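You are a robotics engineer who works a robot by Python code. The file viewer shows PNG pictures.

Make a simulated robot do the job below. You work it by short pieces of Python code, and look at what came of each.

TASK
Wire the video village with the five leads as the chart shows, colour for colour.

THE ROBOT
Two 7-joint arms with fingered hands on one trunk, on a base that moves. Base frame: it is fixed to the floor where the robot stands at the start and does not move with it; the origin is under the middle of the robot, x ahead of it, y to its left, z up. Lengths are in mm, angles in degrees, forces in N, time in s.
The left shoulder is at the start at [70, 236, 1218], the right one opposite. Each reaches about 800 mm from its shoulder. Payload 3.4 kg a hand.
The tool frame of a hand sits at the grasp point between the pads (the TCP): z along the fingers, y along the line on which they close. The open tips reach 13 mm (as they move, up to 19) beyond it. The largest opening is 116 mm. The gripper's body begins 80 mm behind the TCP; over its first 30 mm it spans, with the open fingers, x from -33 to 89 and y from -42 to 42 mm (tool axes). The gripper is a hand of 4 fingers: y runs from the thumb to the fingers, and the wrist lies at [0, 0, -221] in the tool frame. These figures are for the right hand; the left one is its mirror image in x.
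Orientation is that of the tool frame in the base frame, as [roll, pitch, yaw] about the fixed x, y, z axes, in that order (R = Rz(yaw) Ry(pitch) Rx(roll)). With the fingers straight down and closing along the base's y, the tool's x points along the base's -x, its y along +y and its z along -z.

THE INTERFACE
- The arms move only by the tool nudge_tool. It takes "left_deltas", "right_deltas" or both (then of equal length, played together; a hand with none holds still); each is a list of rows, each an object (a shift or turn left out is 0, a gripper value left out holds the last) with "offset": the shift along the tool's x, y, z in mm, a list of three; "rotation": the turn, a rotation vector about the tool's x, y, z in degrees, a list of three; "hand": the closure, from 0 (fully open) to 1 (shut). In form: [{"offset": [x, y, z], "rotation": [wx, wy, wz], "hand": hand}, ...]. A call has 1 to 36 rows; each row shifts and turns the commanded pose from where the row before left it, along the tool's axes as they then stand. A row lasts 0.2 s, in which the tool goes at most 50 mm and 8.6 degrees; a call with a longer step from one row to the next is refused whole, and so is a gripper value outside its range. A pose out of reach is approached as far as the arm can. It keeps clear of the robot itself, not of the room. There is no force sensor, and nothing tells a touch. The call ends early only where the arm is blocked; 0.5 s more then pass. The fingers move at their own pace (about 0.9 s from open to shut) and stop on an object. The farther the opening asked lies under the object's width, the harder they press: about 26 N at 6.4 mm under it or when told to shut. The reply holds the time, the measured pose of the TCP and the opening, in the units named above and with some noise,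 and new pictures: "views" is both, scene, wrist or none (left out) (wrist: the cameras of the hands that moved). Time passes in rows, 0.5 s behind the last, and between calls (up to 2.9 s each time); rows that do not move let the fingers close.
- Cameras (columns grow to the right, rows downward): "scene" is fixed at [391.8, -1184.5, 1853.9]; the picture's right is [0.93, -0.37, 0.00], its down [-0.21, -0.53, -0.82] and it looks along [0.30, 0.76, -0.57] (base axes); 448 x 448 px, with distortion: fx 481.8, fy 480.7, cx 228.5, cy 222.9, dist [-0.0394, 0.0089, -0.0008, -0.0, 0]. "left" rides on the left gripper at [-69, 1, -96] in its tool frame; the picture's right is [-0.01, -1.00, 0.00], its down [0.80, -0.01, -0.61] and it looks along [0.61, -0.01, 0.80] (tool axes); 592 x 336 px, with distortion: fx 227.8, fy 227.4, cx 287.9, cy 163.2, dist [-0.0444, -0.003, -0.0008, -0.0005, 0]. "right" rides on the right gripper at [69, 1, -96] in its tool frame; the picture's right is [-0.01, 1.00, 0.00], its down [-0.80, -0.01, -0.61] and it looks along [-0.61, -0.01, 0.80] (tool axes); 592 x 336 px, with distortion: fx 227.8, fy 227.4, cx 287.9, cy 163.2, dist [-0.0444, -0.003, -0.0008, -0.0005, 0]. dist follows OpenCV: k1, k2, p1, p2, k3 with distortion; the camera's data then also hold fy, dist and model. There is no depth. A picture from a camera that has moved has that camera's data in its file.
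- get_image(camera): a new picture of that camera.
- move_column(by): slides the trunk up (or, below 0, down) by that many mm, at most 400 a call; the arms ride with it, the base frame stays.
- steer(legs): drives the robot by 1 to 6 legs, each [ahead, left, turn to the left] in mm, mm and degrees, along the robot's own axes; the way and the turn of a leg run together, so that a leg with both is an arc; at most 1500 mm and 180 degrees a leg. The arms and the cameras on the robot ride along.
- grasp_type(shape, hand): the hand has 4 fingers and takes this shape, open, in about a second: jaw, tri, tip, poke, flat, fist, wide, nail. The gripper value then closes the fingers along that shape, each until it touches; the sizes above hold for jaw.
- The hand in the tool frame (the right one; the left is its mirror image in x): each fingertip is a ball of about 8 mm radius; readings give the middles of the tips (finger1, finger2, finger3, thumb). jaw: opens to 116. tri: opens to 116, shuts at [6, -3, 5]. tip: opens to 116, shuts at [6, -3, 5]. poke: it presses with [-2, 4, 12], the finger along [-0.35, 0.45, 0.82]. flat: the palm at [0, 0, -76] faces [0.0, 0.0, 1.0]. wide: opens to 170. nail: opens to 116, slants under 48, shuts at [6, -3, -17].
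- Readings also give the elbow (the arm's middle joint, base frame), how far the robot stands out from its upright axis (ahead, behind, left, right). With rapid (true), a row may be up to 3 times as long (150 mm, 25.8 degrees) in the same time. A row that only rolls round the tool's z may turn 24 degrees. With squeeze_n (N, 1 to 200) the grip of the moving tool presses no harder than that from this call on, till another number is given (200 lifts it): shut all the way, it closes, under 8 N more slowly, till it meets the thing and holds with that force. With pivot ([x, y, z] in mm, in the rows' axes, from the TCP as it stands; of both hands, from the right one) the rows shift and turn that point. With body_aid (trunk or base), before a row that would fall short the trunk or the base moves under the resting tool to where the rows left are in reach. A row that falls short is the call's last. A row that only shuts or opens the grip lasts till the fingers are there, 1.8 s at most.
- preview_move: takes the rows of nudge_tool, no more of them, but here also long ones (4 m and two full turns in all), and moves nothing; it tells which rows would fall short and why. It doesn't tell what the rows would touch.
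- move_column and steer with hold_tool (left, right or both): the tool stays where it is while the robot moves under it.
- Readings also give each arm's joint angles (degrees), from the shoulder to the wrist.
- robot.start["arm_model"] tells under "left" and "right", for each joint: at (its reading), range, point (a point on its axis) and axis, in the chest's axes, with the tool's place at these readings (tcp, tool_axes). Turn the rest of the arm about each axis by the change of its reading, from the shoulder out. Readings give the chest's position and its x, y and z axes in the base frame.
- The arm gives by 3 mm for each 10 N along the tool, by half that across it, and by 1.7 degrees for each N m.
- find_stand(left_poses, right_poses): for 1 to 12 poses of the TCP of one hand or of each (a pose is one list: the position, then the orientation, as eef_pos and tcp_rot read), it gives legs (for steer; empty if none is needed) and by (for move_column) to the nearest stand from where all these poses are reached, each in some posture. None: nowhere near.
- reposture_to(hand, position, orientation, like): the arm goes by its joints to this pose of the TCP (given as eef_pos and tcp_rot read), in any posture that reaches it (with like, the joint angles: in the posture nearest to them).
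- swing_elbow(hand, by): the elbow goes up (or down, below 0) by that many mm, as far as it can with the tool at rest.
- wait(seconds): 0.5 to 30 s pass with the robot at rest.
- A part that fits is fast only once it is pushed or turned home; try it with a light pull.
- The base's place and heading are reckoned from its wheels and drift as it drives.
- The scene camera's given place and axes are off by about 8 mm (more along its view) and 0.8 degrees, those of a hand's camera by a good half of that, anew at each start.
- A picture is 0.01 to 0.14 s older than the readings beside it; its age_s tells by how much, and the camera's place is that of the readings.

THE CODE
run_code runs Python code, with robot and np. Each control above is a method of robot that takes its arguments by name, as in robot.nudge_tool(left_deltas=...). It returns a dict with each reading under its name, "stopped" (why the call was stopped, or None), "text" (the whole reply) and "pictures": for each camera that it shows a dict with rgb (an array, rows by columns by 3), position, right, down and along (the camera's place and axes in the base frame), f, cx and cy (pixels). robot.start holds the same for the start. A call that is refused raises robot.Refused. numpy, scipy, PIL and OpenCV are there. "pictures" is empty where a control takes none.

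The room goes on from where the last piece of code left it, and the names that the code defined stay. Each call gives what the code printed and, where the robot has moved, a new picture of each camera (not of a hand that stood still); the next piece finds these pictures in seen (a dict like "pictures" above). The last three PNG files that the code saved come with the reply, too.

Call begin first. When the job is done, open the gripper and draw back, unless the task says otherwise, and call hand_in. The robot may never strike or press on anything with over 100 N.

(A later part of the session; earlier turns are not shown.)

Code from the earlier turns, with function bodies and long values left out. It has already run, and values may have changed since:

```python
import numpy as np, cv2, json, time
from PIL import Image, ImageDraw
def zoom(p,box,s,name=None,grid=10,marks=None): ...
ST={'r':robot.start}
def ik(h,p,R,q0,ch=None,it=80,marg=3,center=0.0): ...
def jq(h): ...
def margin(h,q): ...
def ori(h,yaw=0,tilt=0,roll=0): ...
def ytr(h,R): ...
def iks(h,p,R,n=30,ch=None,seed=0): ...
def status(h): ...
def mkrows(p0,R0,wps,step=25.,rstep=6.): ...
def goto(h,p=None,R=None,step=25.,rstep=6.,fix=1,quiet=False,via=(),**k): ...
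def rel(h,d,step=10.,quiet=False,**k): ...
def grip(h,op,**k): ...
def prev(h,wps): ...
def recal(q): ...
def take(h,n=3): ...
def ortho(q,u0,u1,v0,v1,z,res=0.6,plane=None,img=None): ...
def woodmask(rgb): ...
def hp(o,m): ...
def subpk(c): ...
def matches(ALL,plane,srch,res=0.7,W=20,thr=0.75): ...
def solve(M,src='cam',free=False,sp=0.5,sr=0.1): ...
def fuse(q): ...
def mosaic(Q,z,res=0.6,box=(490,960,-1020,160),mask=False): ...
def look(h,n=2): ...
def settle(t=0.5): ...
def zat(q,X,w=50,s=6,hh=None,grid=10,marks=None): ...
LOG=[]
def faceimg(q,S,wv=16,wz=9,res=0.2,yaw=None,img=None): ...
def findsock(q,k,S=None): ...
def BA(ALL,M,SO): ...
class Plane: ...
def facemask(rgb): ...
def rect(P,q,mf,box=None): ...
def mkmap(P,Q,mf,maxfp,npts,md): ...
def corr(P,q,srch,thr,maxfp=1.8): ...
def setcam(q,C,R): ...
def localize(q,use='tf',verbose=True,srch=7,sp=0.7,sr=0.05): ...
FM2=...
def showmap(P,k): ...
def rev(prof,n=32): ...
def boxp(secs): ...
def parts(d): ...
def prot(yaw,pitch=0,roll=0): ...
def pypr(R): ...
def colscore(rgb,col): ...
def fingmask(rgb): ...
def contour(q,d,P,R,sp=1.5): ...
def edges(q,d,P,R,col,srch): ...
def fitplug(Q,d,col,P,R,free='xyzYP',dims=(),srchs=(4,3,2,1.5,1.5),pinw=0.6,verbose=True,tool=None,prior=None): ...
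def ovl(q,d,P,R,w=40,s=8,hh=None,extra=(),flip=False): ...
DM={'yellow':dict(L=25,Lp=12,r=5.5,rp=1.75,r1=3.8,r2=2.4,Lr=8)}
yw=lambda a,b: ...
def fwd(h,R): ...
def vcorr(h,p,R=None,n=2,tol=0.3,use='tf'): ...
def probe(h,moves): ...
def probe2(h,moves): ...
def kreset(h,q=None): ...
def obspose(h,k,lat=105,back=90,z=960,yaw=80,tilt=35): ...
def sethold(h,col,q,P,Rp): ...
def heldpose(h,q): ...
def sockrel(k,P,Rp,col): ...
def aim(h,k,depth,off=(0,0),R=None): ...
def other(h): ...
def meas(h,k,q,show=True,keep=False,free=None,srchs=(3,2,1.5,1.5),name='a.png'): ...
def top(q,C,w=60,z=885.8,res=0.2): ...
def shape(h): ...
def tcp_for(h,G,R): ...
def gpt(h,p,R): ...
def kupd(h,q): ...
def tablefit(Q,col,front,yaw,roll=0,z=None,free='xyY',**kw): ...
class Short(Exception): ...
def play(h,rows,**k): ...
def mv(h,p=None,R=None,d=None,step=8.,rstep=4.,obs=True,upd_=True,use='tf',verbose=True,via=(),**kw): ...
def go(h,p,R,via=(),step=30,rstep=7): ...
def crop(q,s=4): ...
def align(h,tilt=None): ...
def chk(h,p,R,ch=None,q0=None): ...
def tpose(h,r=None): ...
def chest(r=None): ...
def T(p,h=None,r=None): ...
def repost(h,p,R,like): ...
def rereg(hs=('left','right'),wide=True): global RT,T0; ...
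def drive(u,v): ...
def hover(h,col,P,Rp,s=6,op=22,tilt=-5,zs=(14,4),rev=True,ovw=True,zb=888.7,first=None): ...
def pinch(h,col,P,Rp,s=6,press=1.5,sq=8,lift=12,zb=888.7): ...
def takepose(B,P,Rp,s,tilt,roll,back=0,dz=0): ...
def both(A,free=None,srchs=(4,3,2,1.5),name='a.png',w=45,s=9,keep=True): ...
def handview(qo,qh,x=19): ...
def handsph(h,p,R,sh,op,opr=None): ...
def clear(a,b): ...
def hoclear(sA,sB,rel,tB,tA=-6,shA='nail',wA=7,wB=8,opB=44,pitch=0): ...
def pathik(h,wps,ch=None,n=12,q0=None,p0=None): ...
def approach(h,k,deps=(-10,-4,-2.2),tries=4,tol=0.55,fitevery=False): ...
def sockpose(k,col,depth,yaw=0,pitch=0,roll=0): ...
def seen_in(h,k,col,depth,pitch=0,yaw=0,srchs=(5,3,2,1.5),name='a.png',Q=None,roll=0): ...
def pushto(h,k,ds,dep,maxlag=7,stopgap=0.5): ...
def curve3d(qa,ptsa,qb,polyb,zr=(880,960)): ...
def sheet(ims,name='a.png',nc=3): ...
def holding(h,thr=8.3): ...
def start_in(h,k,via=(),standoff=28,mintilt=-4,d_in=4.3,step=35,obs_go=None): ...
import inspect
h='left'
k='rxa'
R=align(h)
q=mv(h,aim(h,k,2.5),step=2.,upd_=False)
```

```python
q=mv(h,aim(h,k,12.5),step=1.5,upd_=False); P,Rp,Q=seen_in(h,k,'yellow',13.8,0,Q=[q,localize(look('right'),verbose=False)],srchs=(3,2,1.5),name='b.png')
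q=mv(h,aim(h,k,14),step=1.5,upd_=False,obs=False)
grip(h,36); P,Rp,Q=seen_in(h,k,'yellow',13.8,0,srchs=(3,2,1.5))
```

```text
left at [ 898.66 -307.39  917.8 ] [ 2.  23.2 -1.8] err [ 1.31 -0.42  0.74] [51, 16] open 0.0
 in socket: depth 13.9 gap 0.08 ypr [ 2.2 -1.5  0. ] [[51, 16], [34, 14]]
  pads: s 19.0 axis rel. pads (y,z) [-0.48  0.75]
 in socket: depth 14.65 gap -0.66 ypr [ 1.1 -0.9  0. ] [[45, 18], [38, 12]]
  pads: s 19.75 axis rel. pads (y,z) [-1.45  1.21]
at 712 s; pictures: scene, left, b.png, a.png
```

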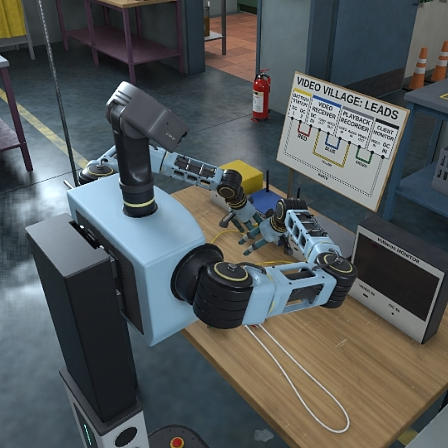

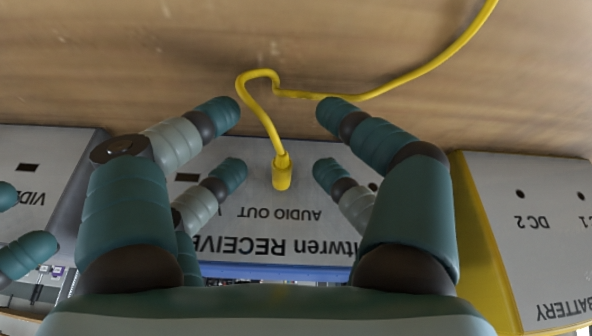

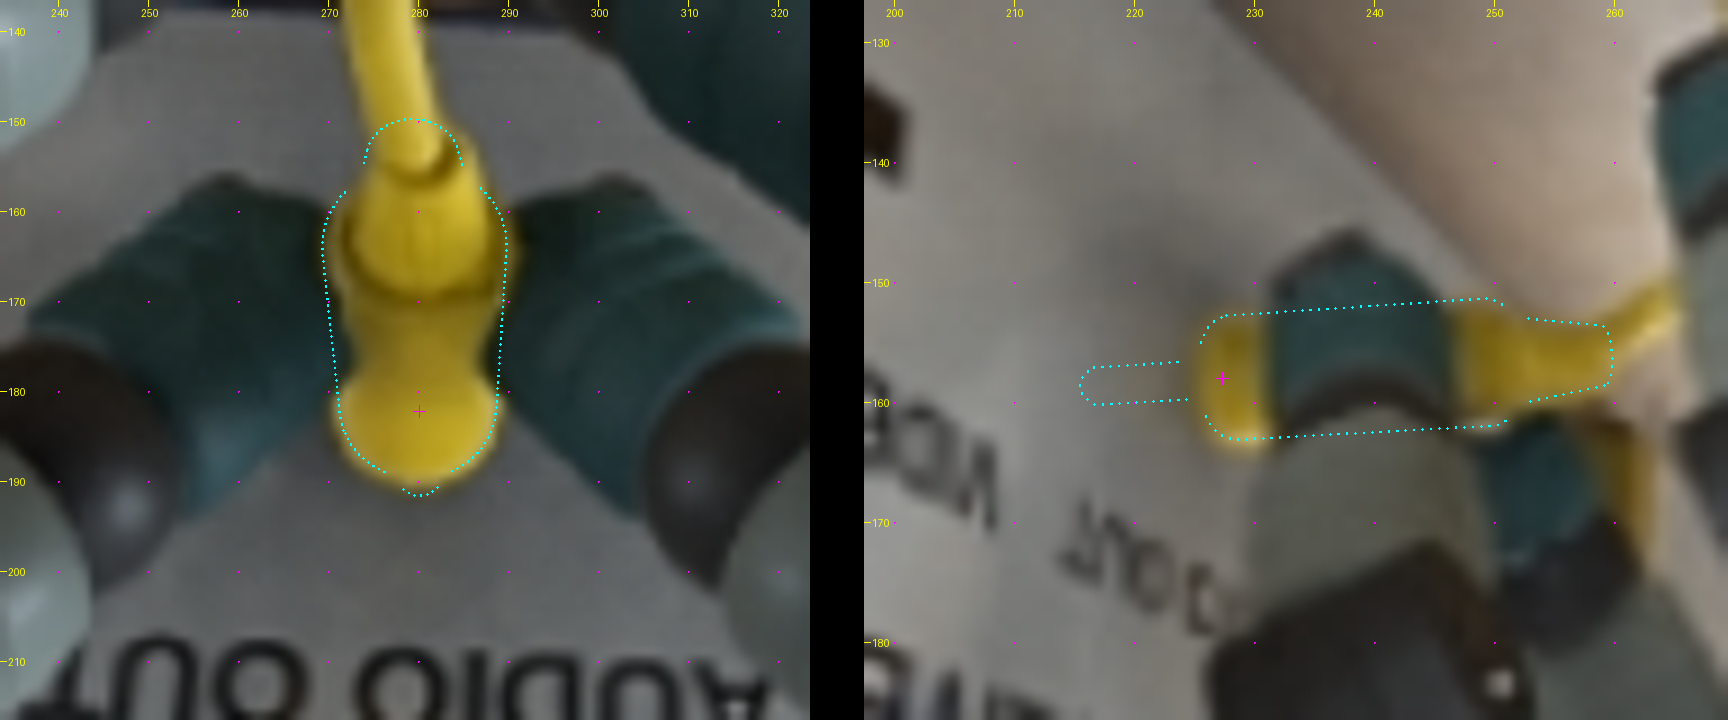

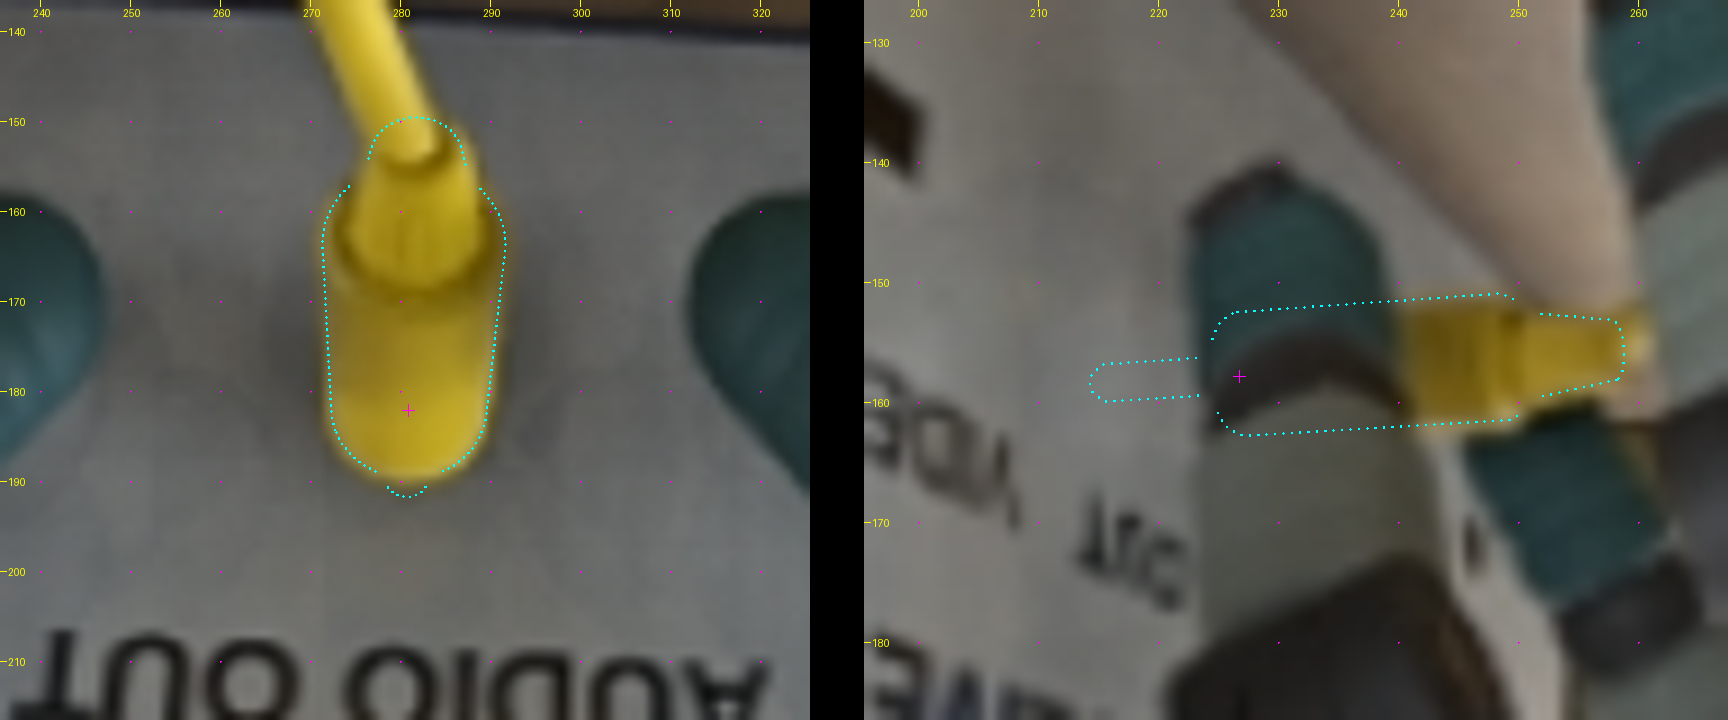

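```python
kreset(h,Q[0]); grip(h,44)
q=mv(h,d=[-12,0,60],step=12)
P,Rp,Q=seen_in(h,'rxa','yellow',13.8,0,srchs=(3,2,1.5),name='b.png')
go('left',[800,-170,1040],ori('left',0,10)); grip('left',116)
go('right',[830,-470,1000],ori('right',-15,15),via=[([830,-430,1010],ori('right',60,25))])
qr=localize(look('right')); ql=localize(look('left'))
P,Rp,Q=seen_in('right','reca','yellow',13.8,0,srchs=(3,2,1.5),Q=[qr])
```

```text
left at [ 887.1  -308.22  977.25] [ 1.8 23.4 -1.8] err [ 0.47 -0.33 -0.6 ] [59, 24] open 43.9
 in socket: depth 13.71 gap 0.28 ypr [ 1.1 -0.8 -0. ] [[59, 24], [41, 11]]
  pads: s 31.13 axis rel. pads (y,z) [-3.91 55.15]
left p [ 798.1 -169.6 1039.5] ytr [-0.2 10.3 -0.1] open 44.2 q [91.2, 80.5, -91.4, 110.4, 84.7, -80.7, -59.3] elb [ 480.  -43. 1261.] chest [ 336. -541. 1259.] t 715.9
right p [ 829.8 -467.   999.3] ytr [-15.1  15.    0.2] open 115.7 q [79.4, -2.3, -86.1, 74.3, 63.5, -91.1, 0.5] elb [ 669. -743. 1215.] chest [ 335. -540. 1262.] t 720.4
loc right [-0.32  0.87  0.34  0.01  0.02 -0.03] [140, 33] 0.07 tcp [ 829.37 -466.05  999.15] [-15.14  14.99   0.18]
loc left [-0.29  0.26  0.48 -0.04 -0.01  0.01] [144, 17] 0.05 tcp [ 798.52 -168.56 1039.7 ] [-0.09 10.33 -0.04]
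 in socket: depth 12.46 gap 1.47 ypr [-3.8 -4.   0. ] [[140, 33]]
  pads: s 94.09 axis rel. pads (y,z) [-67.22  72.42]
at 720 s; pictures: scene, right, left, b.png, a.png
```

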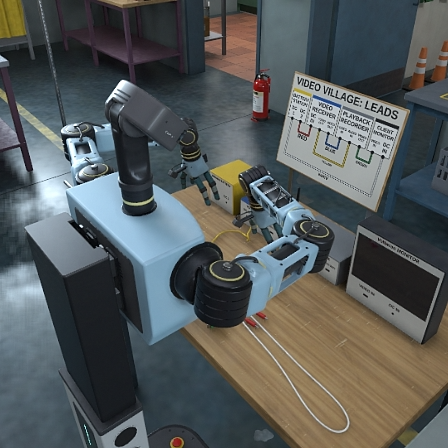

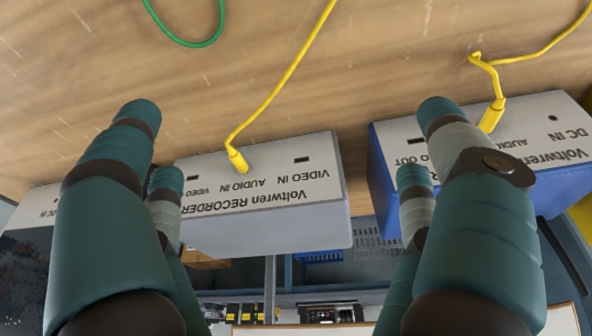

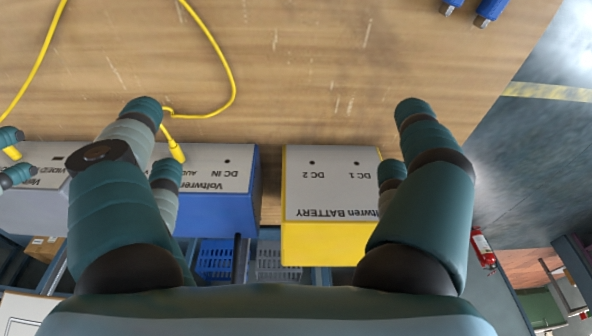

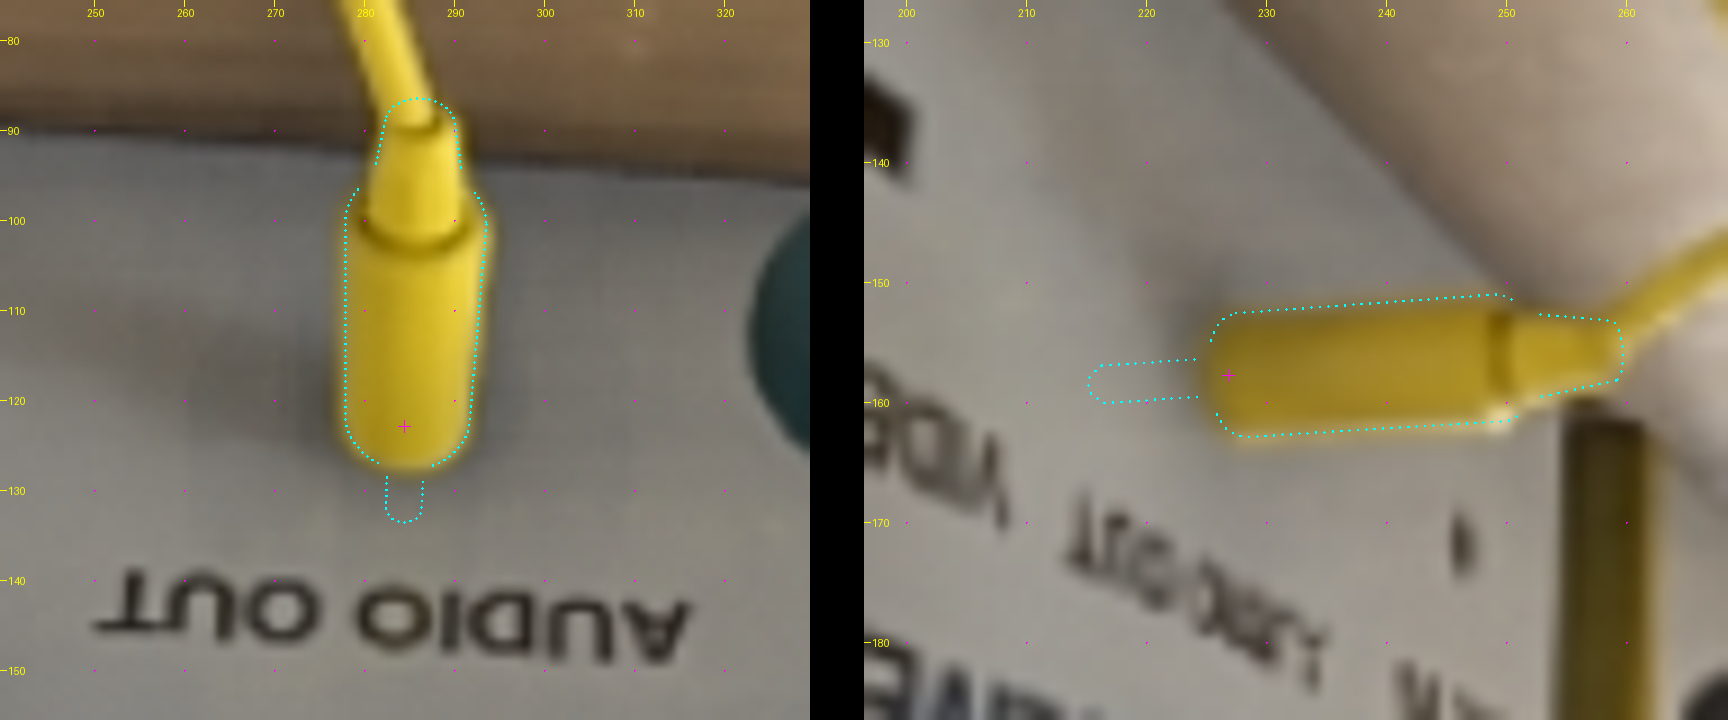

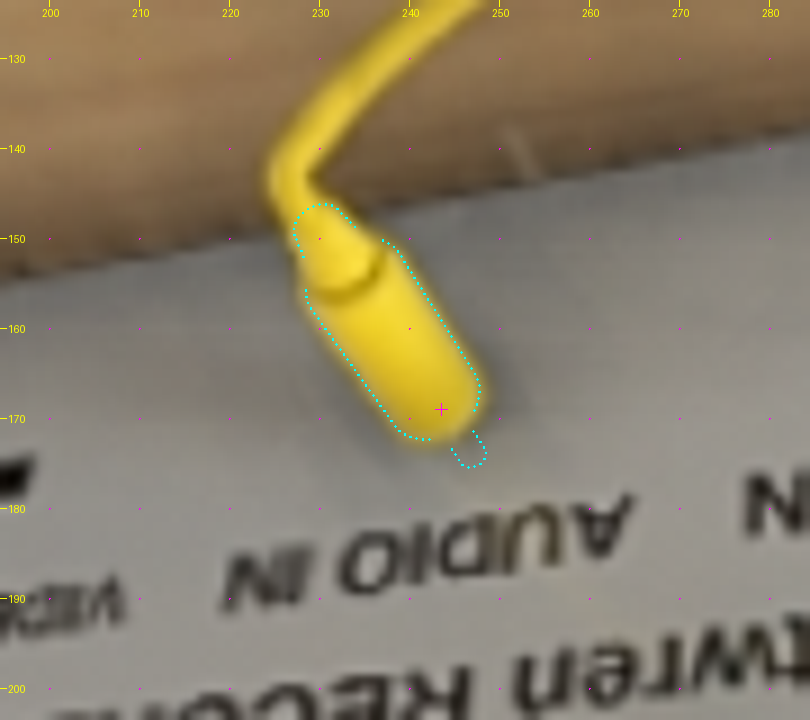

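```python
go('left',[740,-120,1060],ori('left',0,-12))
go('right',[720,-520,1060],ori('right',0,-12))
qr=localize(look('right')); ql=localize(look('left'))
def overview(Q,u0=480,u1=960,v0=-1020,v1=120,res=0.6,z=882,name='a.png'):
    best=None
    for q in Q:
        o,uv,dep=ortho(q,u0,u1,v0,v1,z,res); ok=(uv[...,0]>0)&(uv[...,0]<591)&(uv[...,1]>0)&(uv[...,1]<335)
        fm=cv2.remap(FM2[q['h']],uv[...,0],uv[...,1],cv2.INTER_NEAREST) if q['open']>100 else np.ones(ok.shape)
        us=np.arange(u1,u0,-res); vs=np.arange(v1,v0,-res); V,U=np.meshgrid(vs,us)
        sc=np.where(ok,1e4-np.hypot(U-q['position'][0],V-q['position'][1])-(fm==0)*3000,0)
        if best is None: best=(o,sc)
        else: m=sc>best[1]; best[0][m]=o[m]; best[1][m]=sc[m]
    im=Image.fromarray(best[0]); d=ImageDraw.Draw(im)
    for u in range(int(np.ceil(u0/50))*50,int(u1),50):
        d.text((2,(u1-u)/res-5),str(u),fill=(0,255,255))
        for v in range(int(np.ceil(v0/50))*50,int(v1),50):
            x,y=(v1-v)/res,(u1-u)/res; d.line([x-3,y,x+3,y],fill=(0,255,255)); d.line([x,y-3,x,y+3],fill=(0,255,255))
    for v in range(int(np.ceil(v0/50))*50,int(v1),50): d.text(((v1-v)/res-10,2),str(v),fill=(0,255,255))
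    im.save(name)
overview([ql,qr])
```

```text
left p [ 740.6 -119.6 1063.7] ytr [ -0.1 -11.9  -0.3] open 114.7 q [90.2, 78.5, -86.1, 98.0, 94.9, -105.1, -69.4] elb [ 488.  -47. 1259.] chest [ 335. -540. 1257.] t 721.8
right p [ 719.6 -519.6 1060. ] ytr [  0.3 -12.1   0.2] open 115.7 q [82.1, 11.8, -78.3, 91.6, 94.4, -102.3, -10.0] elb [ 672. -810. 1227.] chest [ 336. -540. 1260.] t 723.5
loc right [-0.06  0.39  0.6  -0.04  0.05  0.04] [164, 28] 0.06 tcp [ 719.22 -519.58 1060.53] [  0.29 -12.14   0.16]
loc left [-0.85  0.35 -0.43  0.03  0.05  0.11] [253, 11] 0.04 tcp [ 740.04 -119.05 1062.7 ] [ -0.06 -12.27  -0.15]
at 724 s; pictures: scene, right, left, a.png
```

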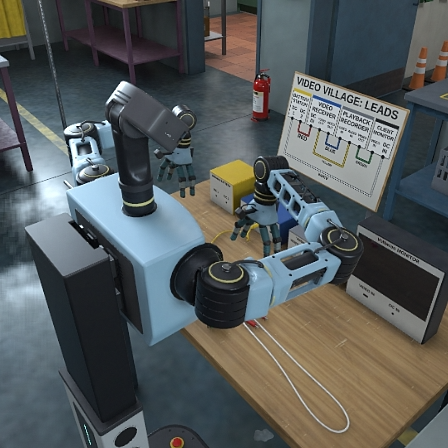

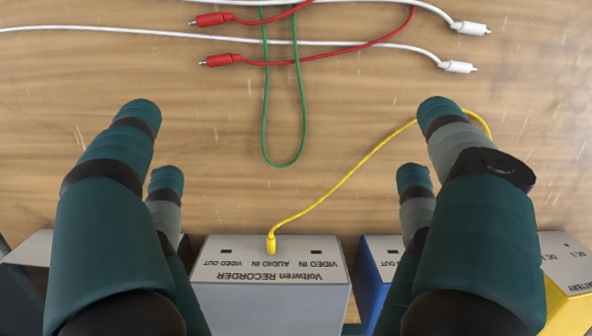

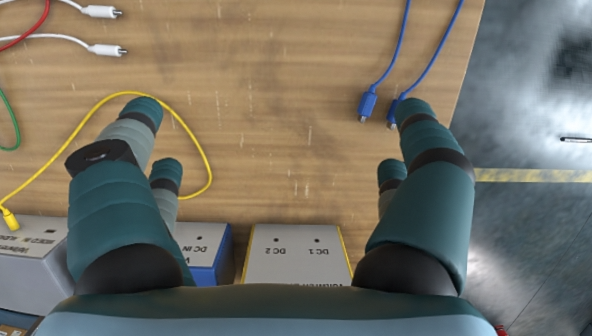

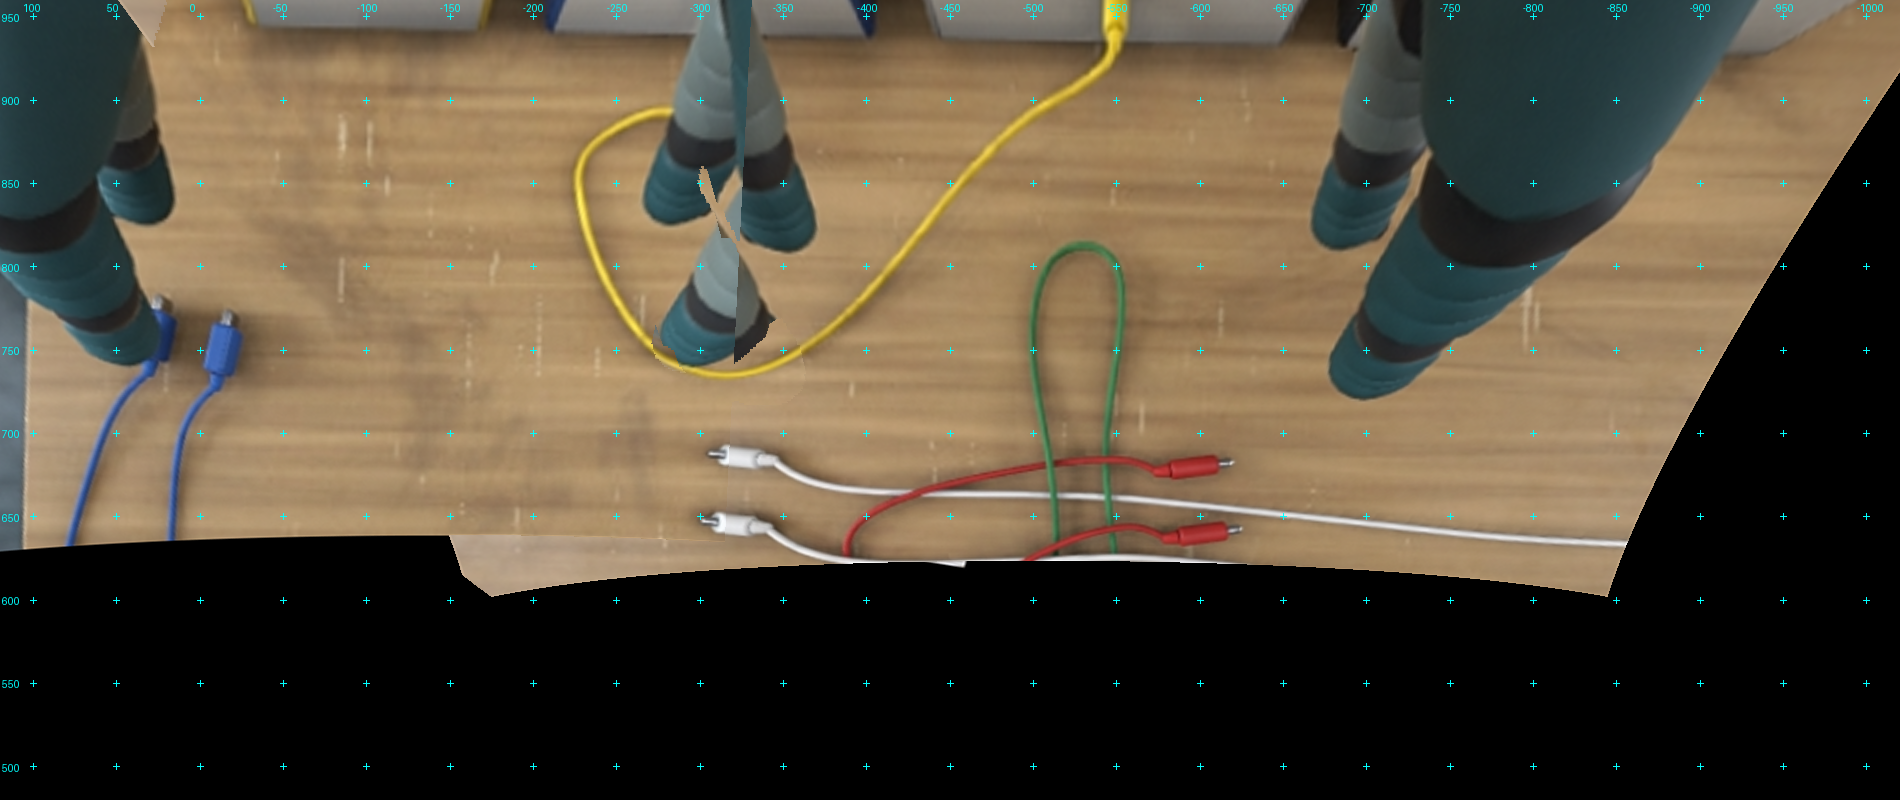

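```python
go('right',[690,-590,960],ori('right',-40,10),via=[([690,-590,1040],ori('right',-20,0))])
qa=localize(look('right'))
go('right',[690,-590,940],ori('right',-95,0))
qb=localize(look('right'))
DM['red']=dict(L=27.5,Lp=10,r=5.9,rp=2.75,r1=4.1,r2=2.7,Lr=9.5)
Pr,Rr,dd=fitplug([qa,qb],DM['red'],'red',[681,-608,886],prot(-84),free='xyzYP',dims=('L','r','Lp','rp'),srchs=(6,4,3,2,1.5,1.5))
sheet([ovl(qa,dd,Pr,Rr,45,9,45),ovl(qb,dd,Pr,Rr,45,9,45)],'a.png')
```

```text
right p [ 691.5 -589.4  961.7] ytr [-40.5  10.    0. ] open 115.7 q [74.9, 25.0, -91.7, 118.7, 66.8, -96.4, 43.6] elb [ 651. -871. 1190.] chest [ 335. -540. 1260.] t 725.6
loc right [-0.58  1.01  0.77 -0.03  0.01  0.08] [104, 10] 0.08 tcp [ 691.04 -588.22  961.94] [-40.38  10.    -0.05]
right p [ 689.2 -590.   940.8] ytr [-94.7   0.1   0.3] open 115.7 q [64.6, 29.5, -84.0, 116.0, 66.8, -93.4, 88.8] elb [ 629. -892. 1156.] chest [ 335. -540. 1260.] t 727.7
loc right [ 0.37  0.9  -0.51 -0.    0.08  0.08] [75, 5] 0.08 tcp [ 688.82 -589.61  939.73] [-94.6    0.1    0.23]
plug [ 681.78 -608.05  886.16] [-82.5  -0.5   0. ] tip [ 683.03 -617.5   886.08] n [85, 89] res 0.08 sd [0.03 0.07 0.14 0.1  0.45 0.12 0.02 0.43 0.22] {'L': np.float64(27.1), 'r': np.float64(5.69), 'Lp': np.float64(9.53), 'rp': np.float64(1.12)}
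at 728 s; pictures: scene, right, a.png
```

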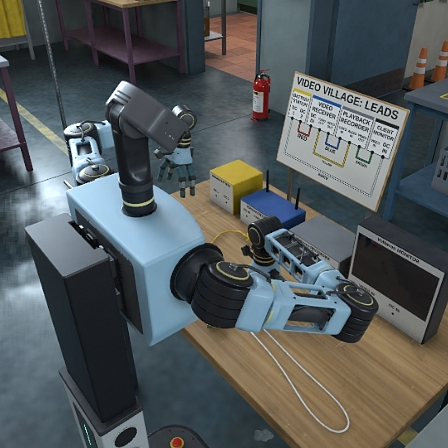

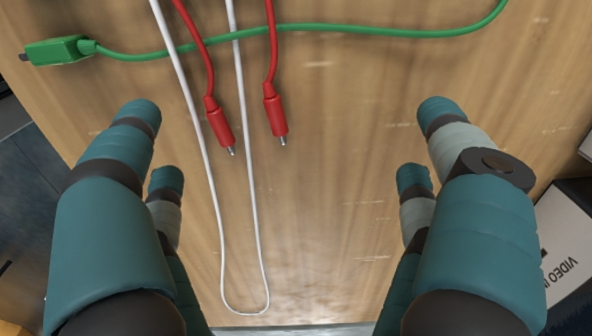

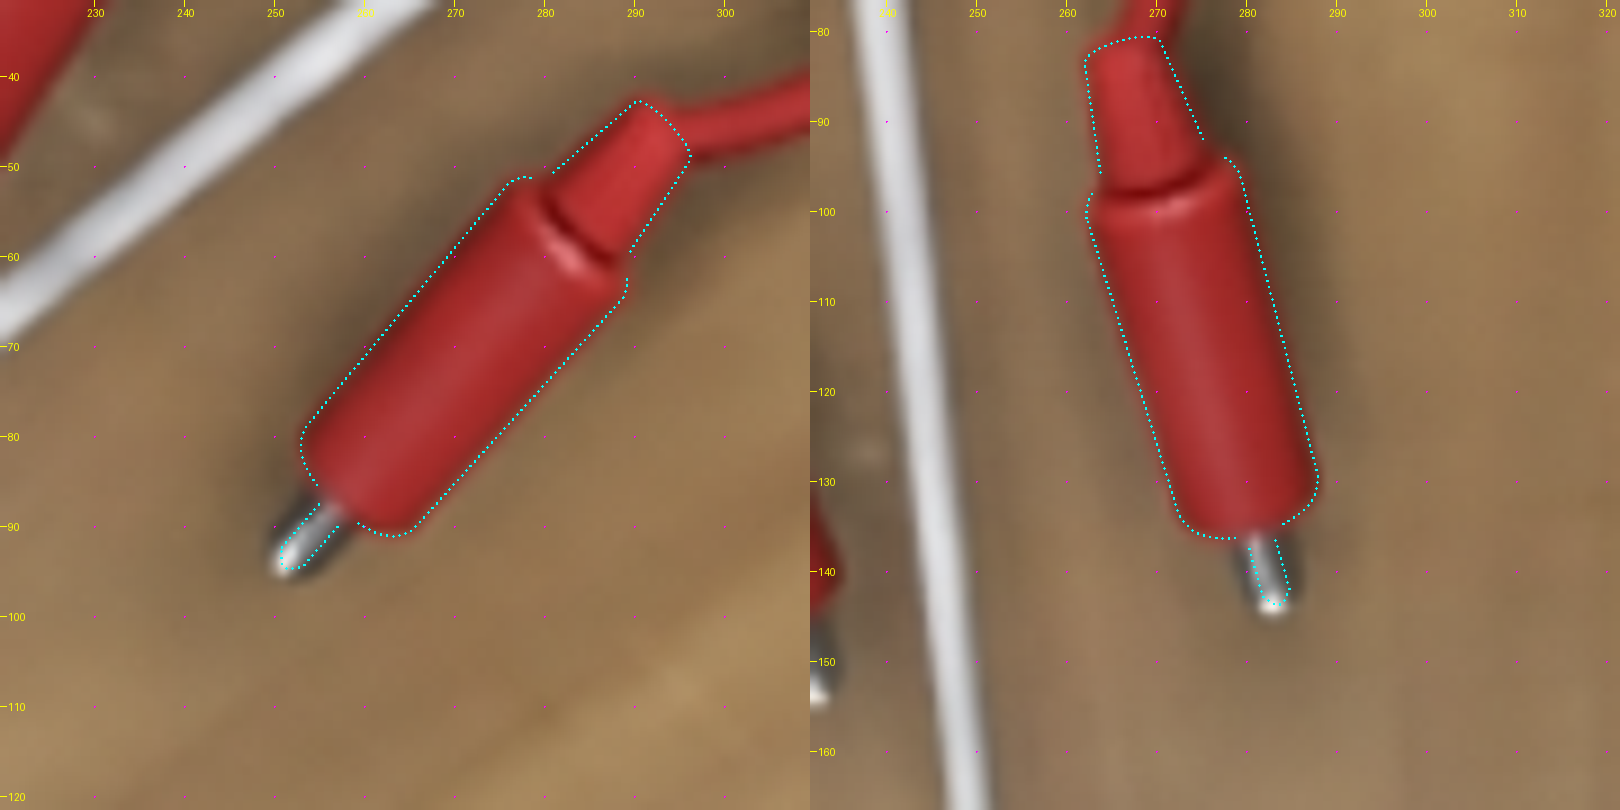

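```python
DM['red']=dict(L=27.5,Lp=11,r=5.75,rp=2.6,r1=4.1,r2=2.7,Lr=9.5); DM['white']=dict(DM['red'])
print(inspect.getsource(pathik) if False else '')
go('right',[760,-800,1020],ori('right',0,0),via=[([700,-620,1020],ori('right',-60,0))])
Ra=ori('left',-82.5,0)
wps=[(np.array([720,-400,1000.]),ori('left',-40,0)),(np.array([680,-575,930.]),Ra),(np.array([680,-575,893.]),Ra),(np.array([765,-545,893.]),Ra),(np.array([850,-330,950.]),ori('left',-10,0)),(np.array([890,-244,920.]),ori('left',0,15))]
prev('left',wps)
print(pathik('left',wps))
```

```text
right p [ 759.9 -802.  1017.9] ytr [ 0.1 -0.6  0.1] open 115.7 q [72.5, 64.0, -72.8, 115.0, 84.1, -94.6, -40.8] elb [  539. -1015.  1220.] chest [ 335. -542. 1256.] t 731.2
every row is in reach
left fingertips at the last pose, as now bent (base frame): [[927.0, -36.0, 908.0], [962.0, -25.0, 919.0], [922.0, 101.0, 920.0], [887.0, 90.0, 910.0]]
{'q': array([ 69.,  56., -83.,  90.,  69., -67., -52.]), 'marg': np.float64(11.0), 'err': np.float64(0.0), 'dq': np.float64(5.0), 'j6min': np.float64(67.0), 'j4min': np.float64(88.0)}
at 731 s; pictures: scene, right
```

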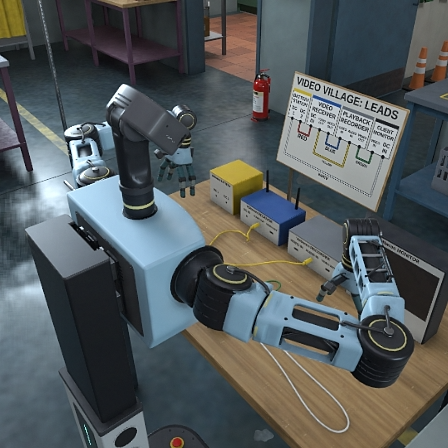

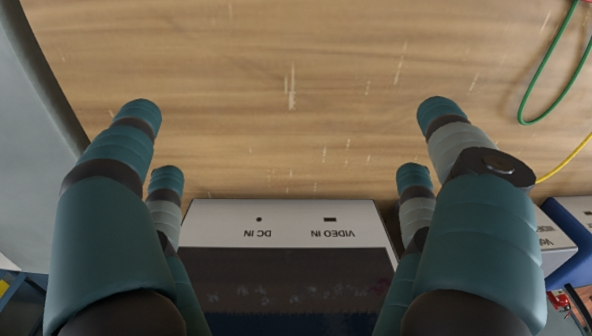

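```python
go('right',[800,-700,965],ori('right',100,35),via=[([780,-740,1010],ori('right',50,15))])
h='left'
go(h,[680,-575,945],Ra,via=[(np.array([720,-400,1020.]),ori('left',-40,0))])
grip(h,22); q=localize(look(h)); kreset(h,q)
P,Rp,q=hover(h,'red',Pr,prot(-82.5),s=15,op=22,tilt=-2,zs=(14,4),rev=False,zb=889.5)
qr=localize(look('right'))
Image.fromarray(top(q,[740,-560],90,882,0.2)).save('b.png') if isinstance(top(q,[740,-560],90,882,0.2),np.ndarray) else top(q,[740,-560],90,882,0.2).save('b.png')
```

```text
right p [ 800.2 -698.3  964. ] ytr [100.   35.1  -0.2] open 115.7 q [61.4, 54.3, -71.7, 94.2, 105.9, -70.8, -159.6] elb [ 562. -988. 1175.] chest [ 334. -542. 1256.] t 735.0
left p [ 681.8 -575.8  941.9] ytr [-82.4  -0.1  -0.3] open 114.7 q [79.4, 13.6, -96.7, 106.0, 77.5, -84.1, -78.3] elb [ 672. -273. 1205.] chest [ 336. -545. 1255.] t 739.7
loc left [-0.67 -0.03  0.18 -0.01  0.04 -0.06] [73, 5] 0.11 tcp [ 680.62 -574.7   941.54] [-82.32  -0.11  -0.25]
left at [ 677.62 -573.61  909.24] [-82.3  -2.3   0.1] err [0.25 0.89 0.67] [71, 2] open 21.3
plug [ 681.67 -608.49  885.75] [-82.7  -0.    0. ] tip [ 683.07 -619.4   885.75] n [88] res 0.11 sd [0.04 0.09 0.13] {}
left at [ 677.24 -574.98  897.42] [-82.8  -1.7  -0. ] err [-0.13 -0.06 -1.15] [59, 1] open 21.3
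plug [ 681.63 -608.56  885.75] [-82.6  -0.    0. ] tip [ 683.04 -619.47  885.75] n [86] res 0.1 sd [0.04 0.09 0.12] {}
loc right [ 0.2   1.09 -0.76  0.03  0.02  0.05] [69, 4] 0.11 tcp [ 801.24 -699.29  964.02] [99.99 35.22 -0.25]
at 744 s; pictures: scene, right, left, a.png, b.png
```

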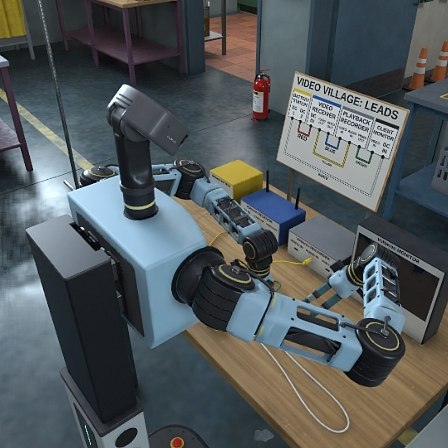

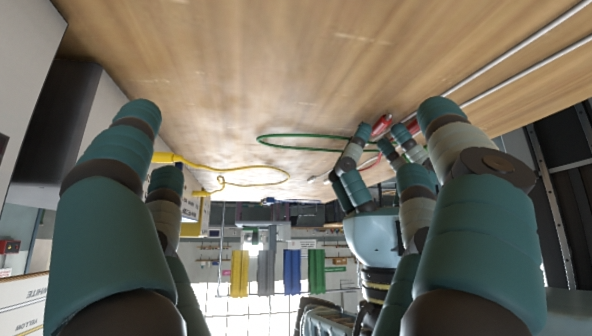

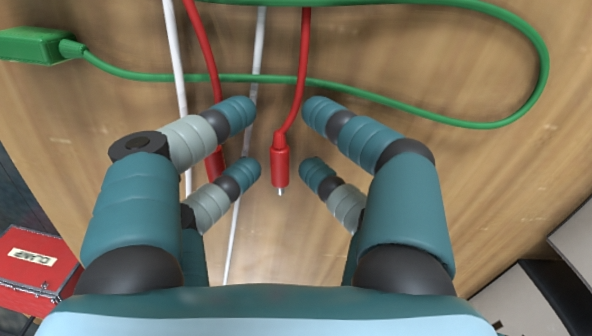

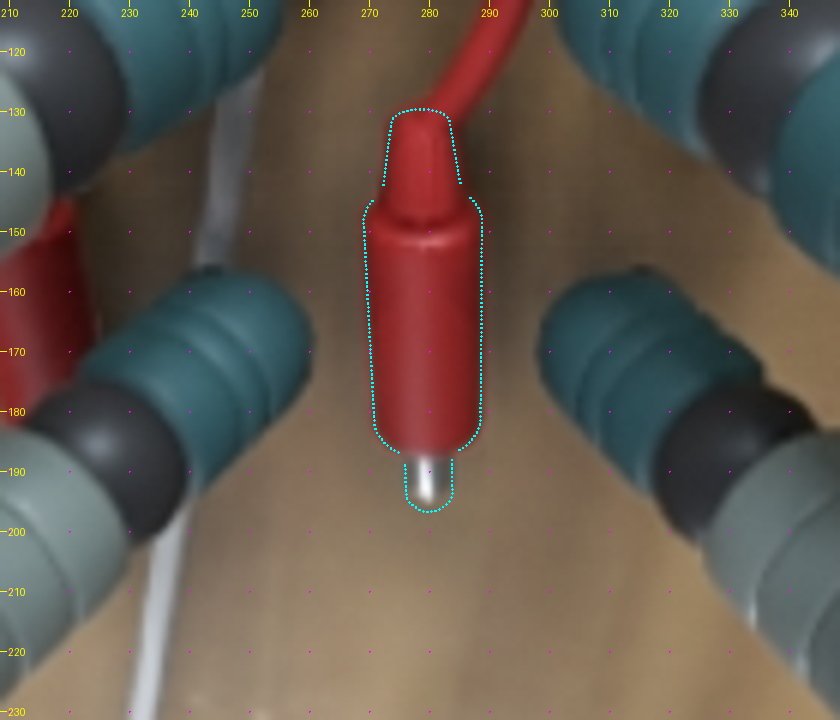

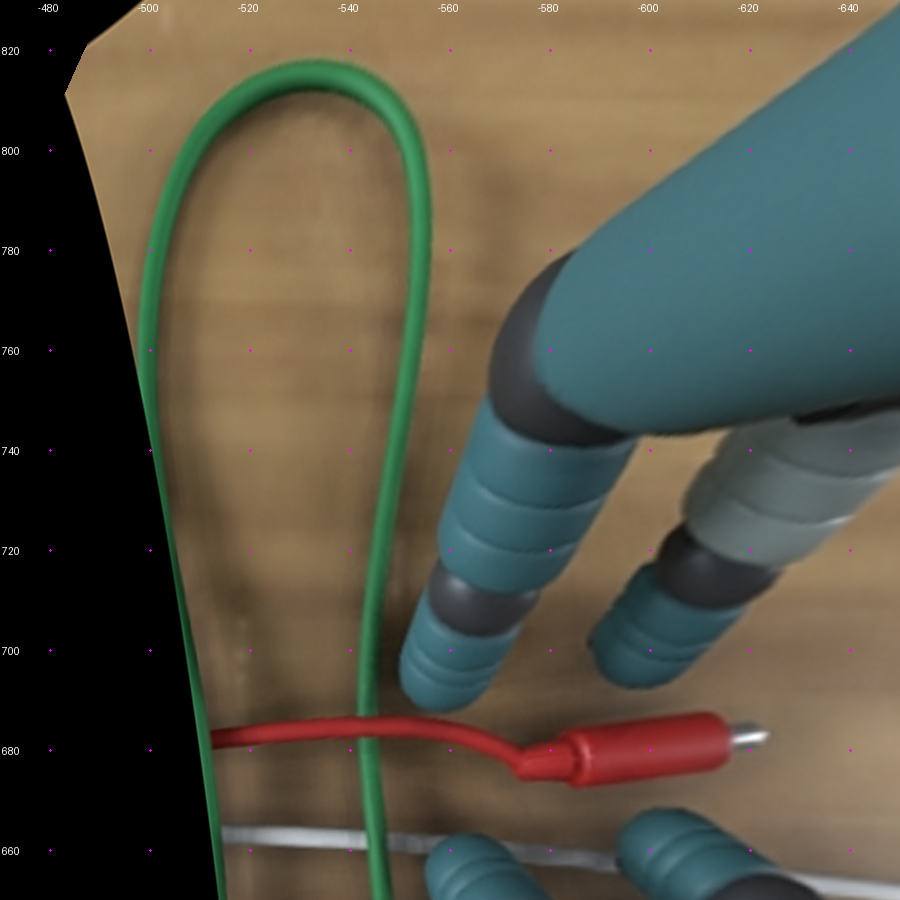

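```python
L=[x for x in LOG[-12:] if x.get('h')=='left']
print([x['tp'].round(0) for x in L])
x=L[-3]
Image.fromarray(np.array(zoom(x,(120,0,400,110),7))).save('a.png')
Image.fromarray(np.array(zoom(q,(140,0,380,100),8))).save('b.png')
Image.fromarray(np.array(zoom(qr,(300,100,440,190),10))).save('c.png')
```

```text
[array([ 887., -308.,  977.]), array([ 799., -169., 1040.]), array([ 740., -119., 1063.]), array([ 681., -575.,  942.]), array([ 678., -574.,  909.]), array([ 677., -575.,  897.])]
at 744 s; pictures: a.png, b.png, c.png
```

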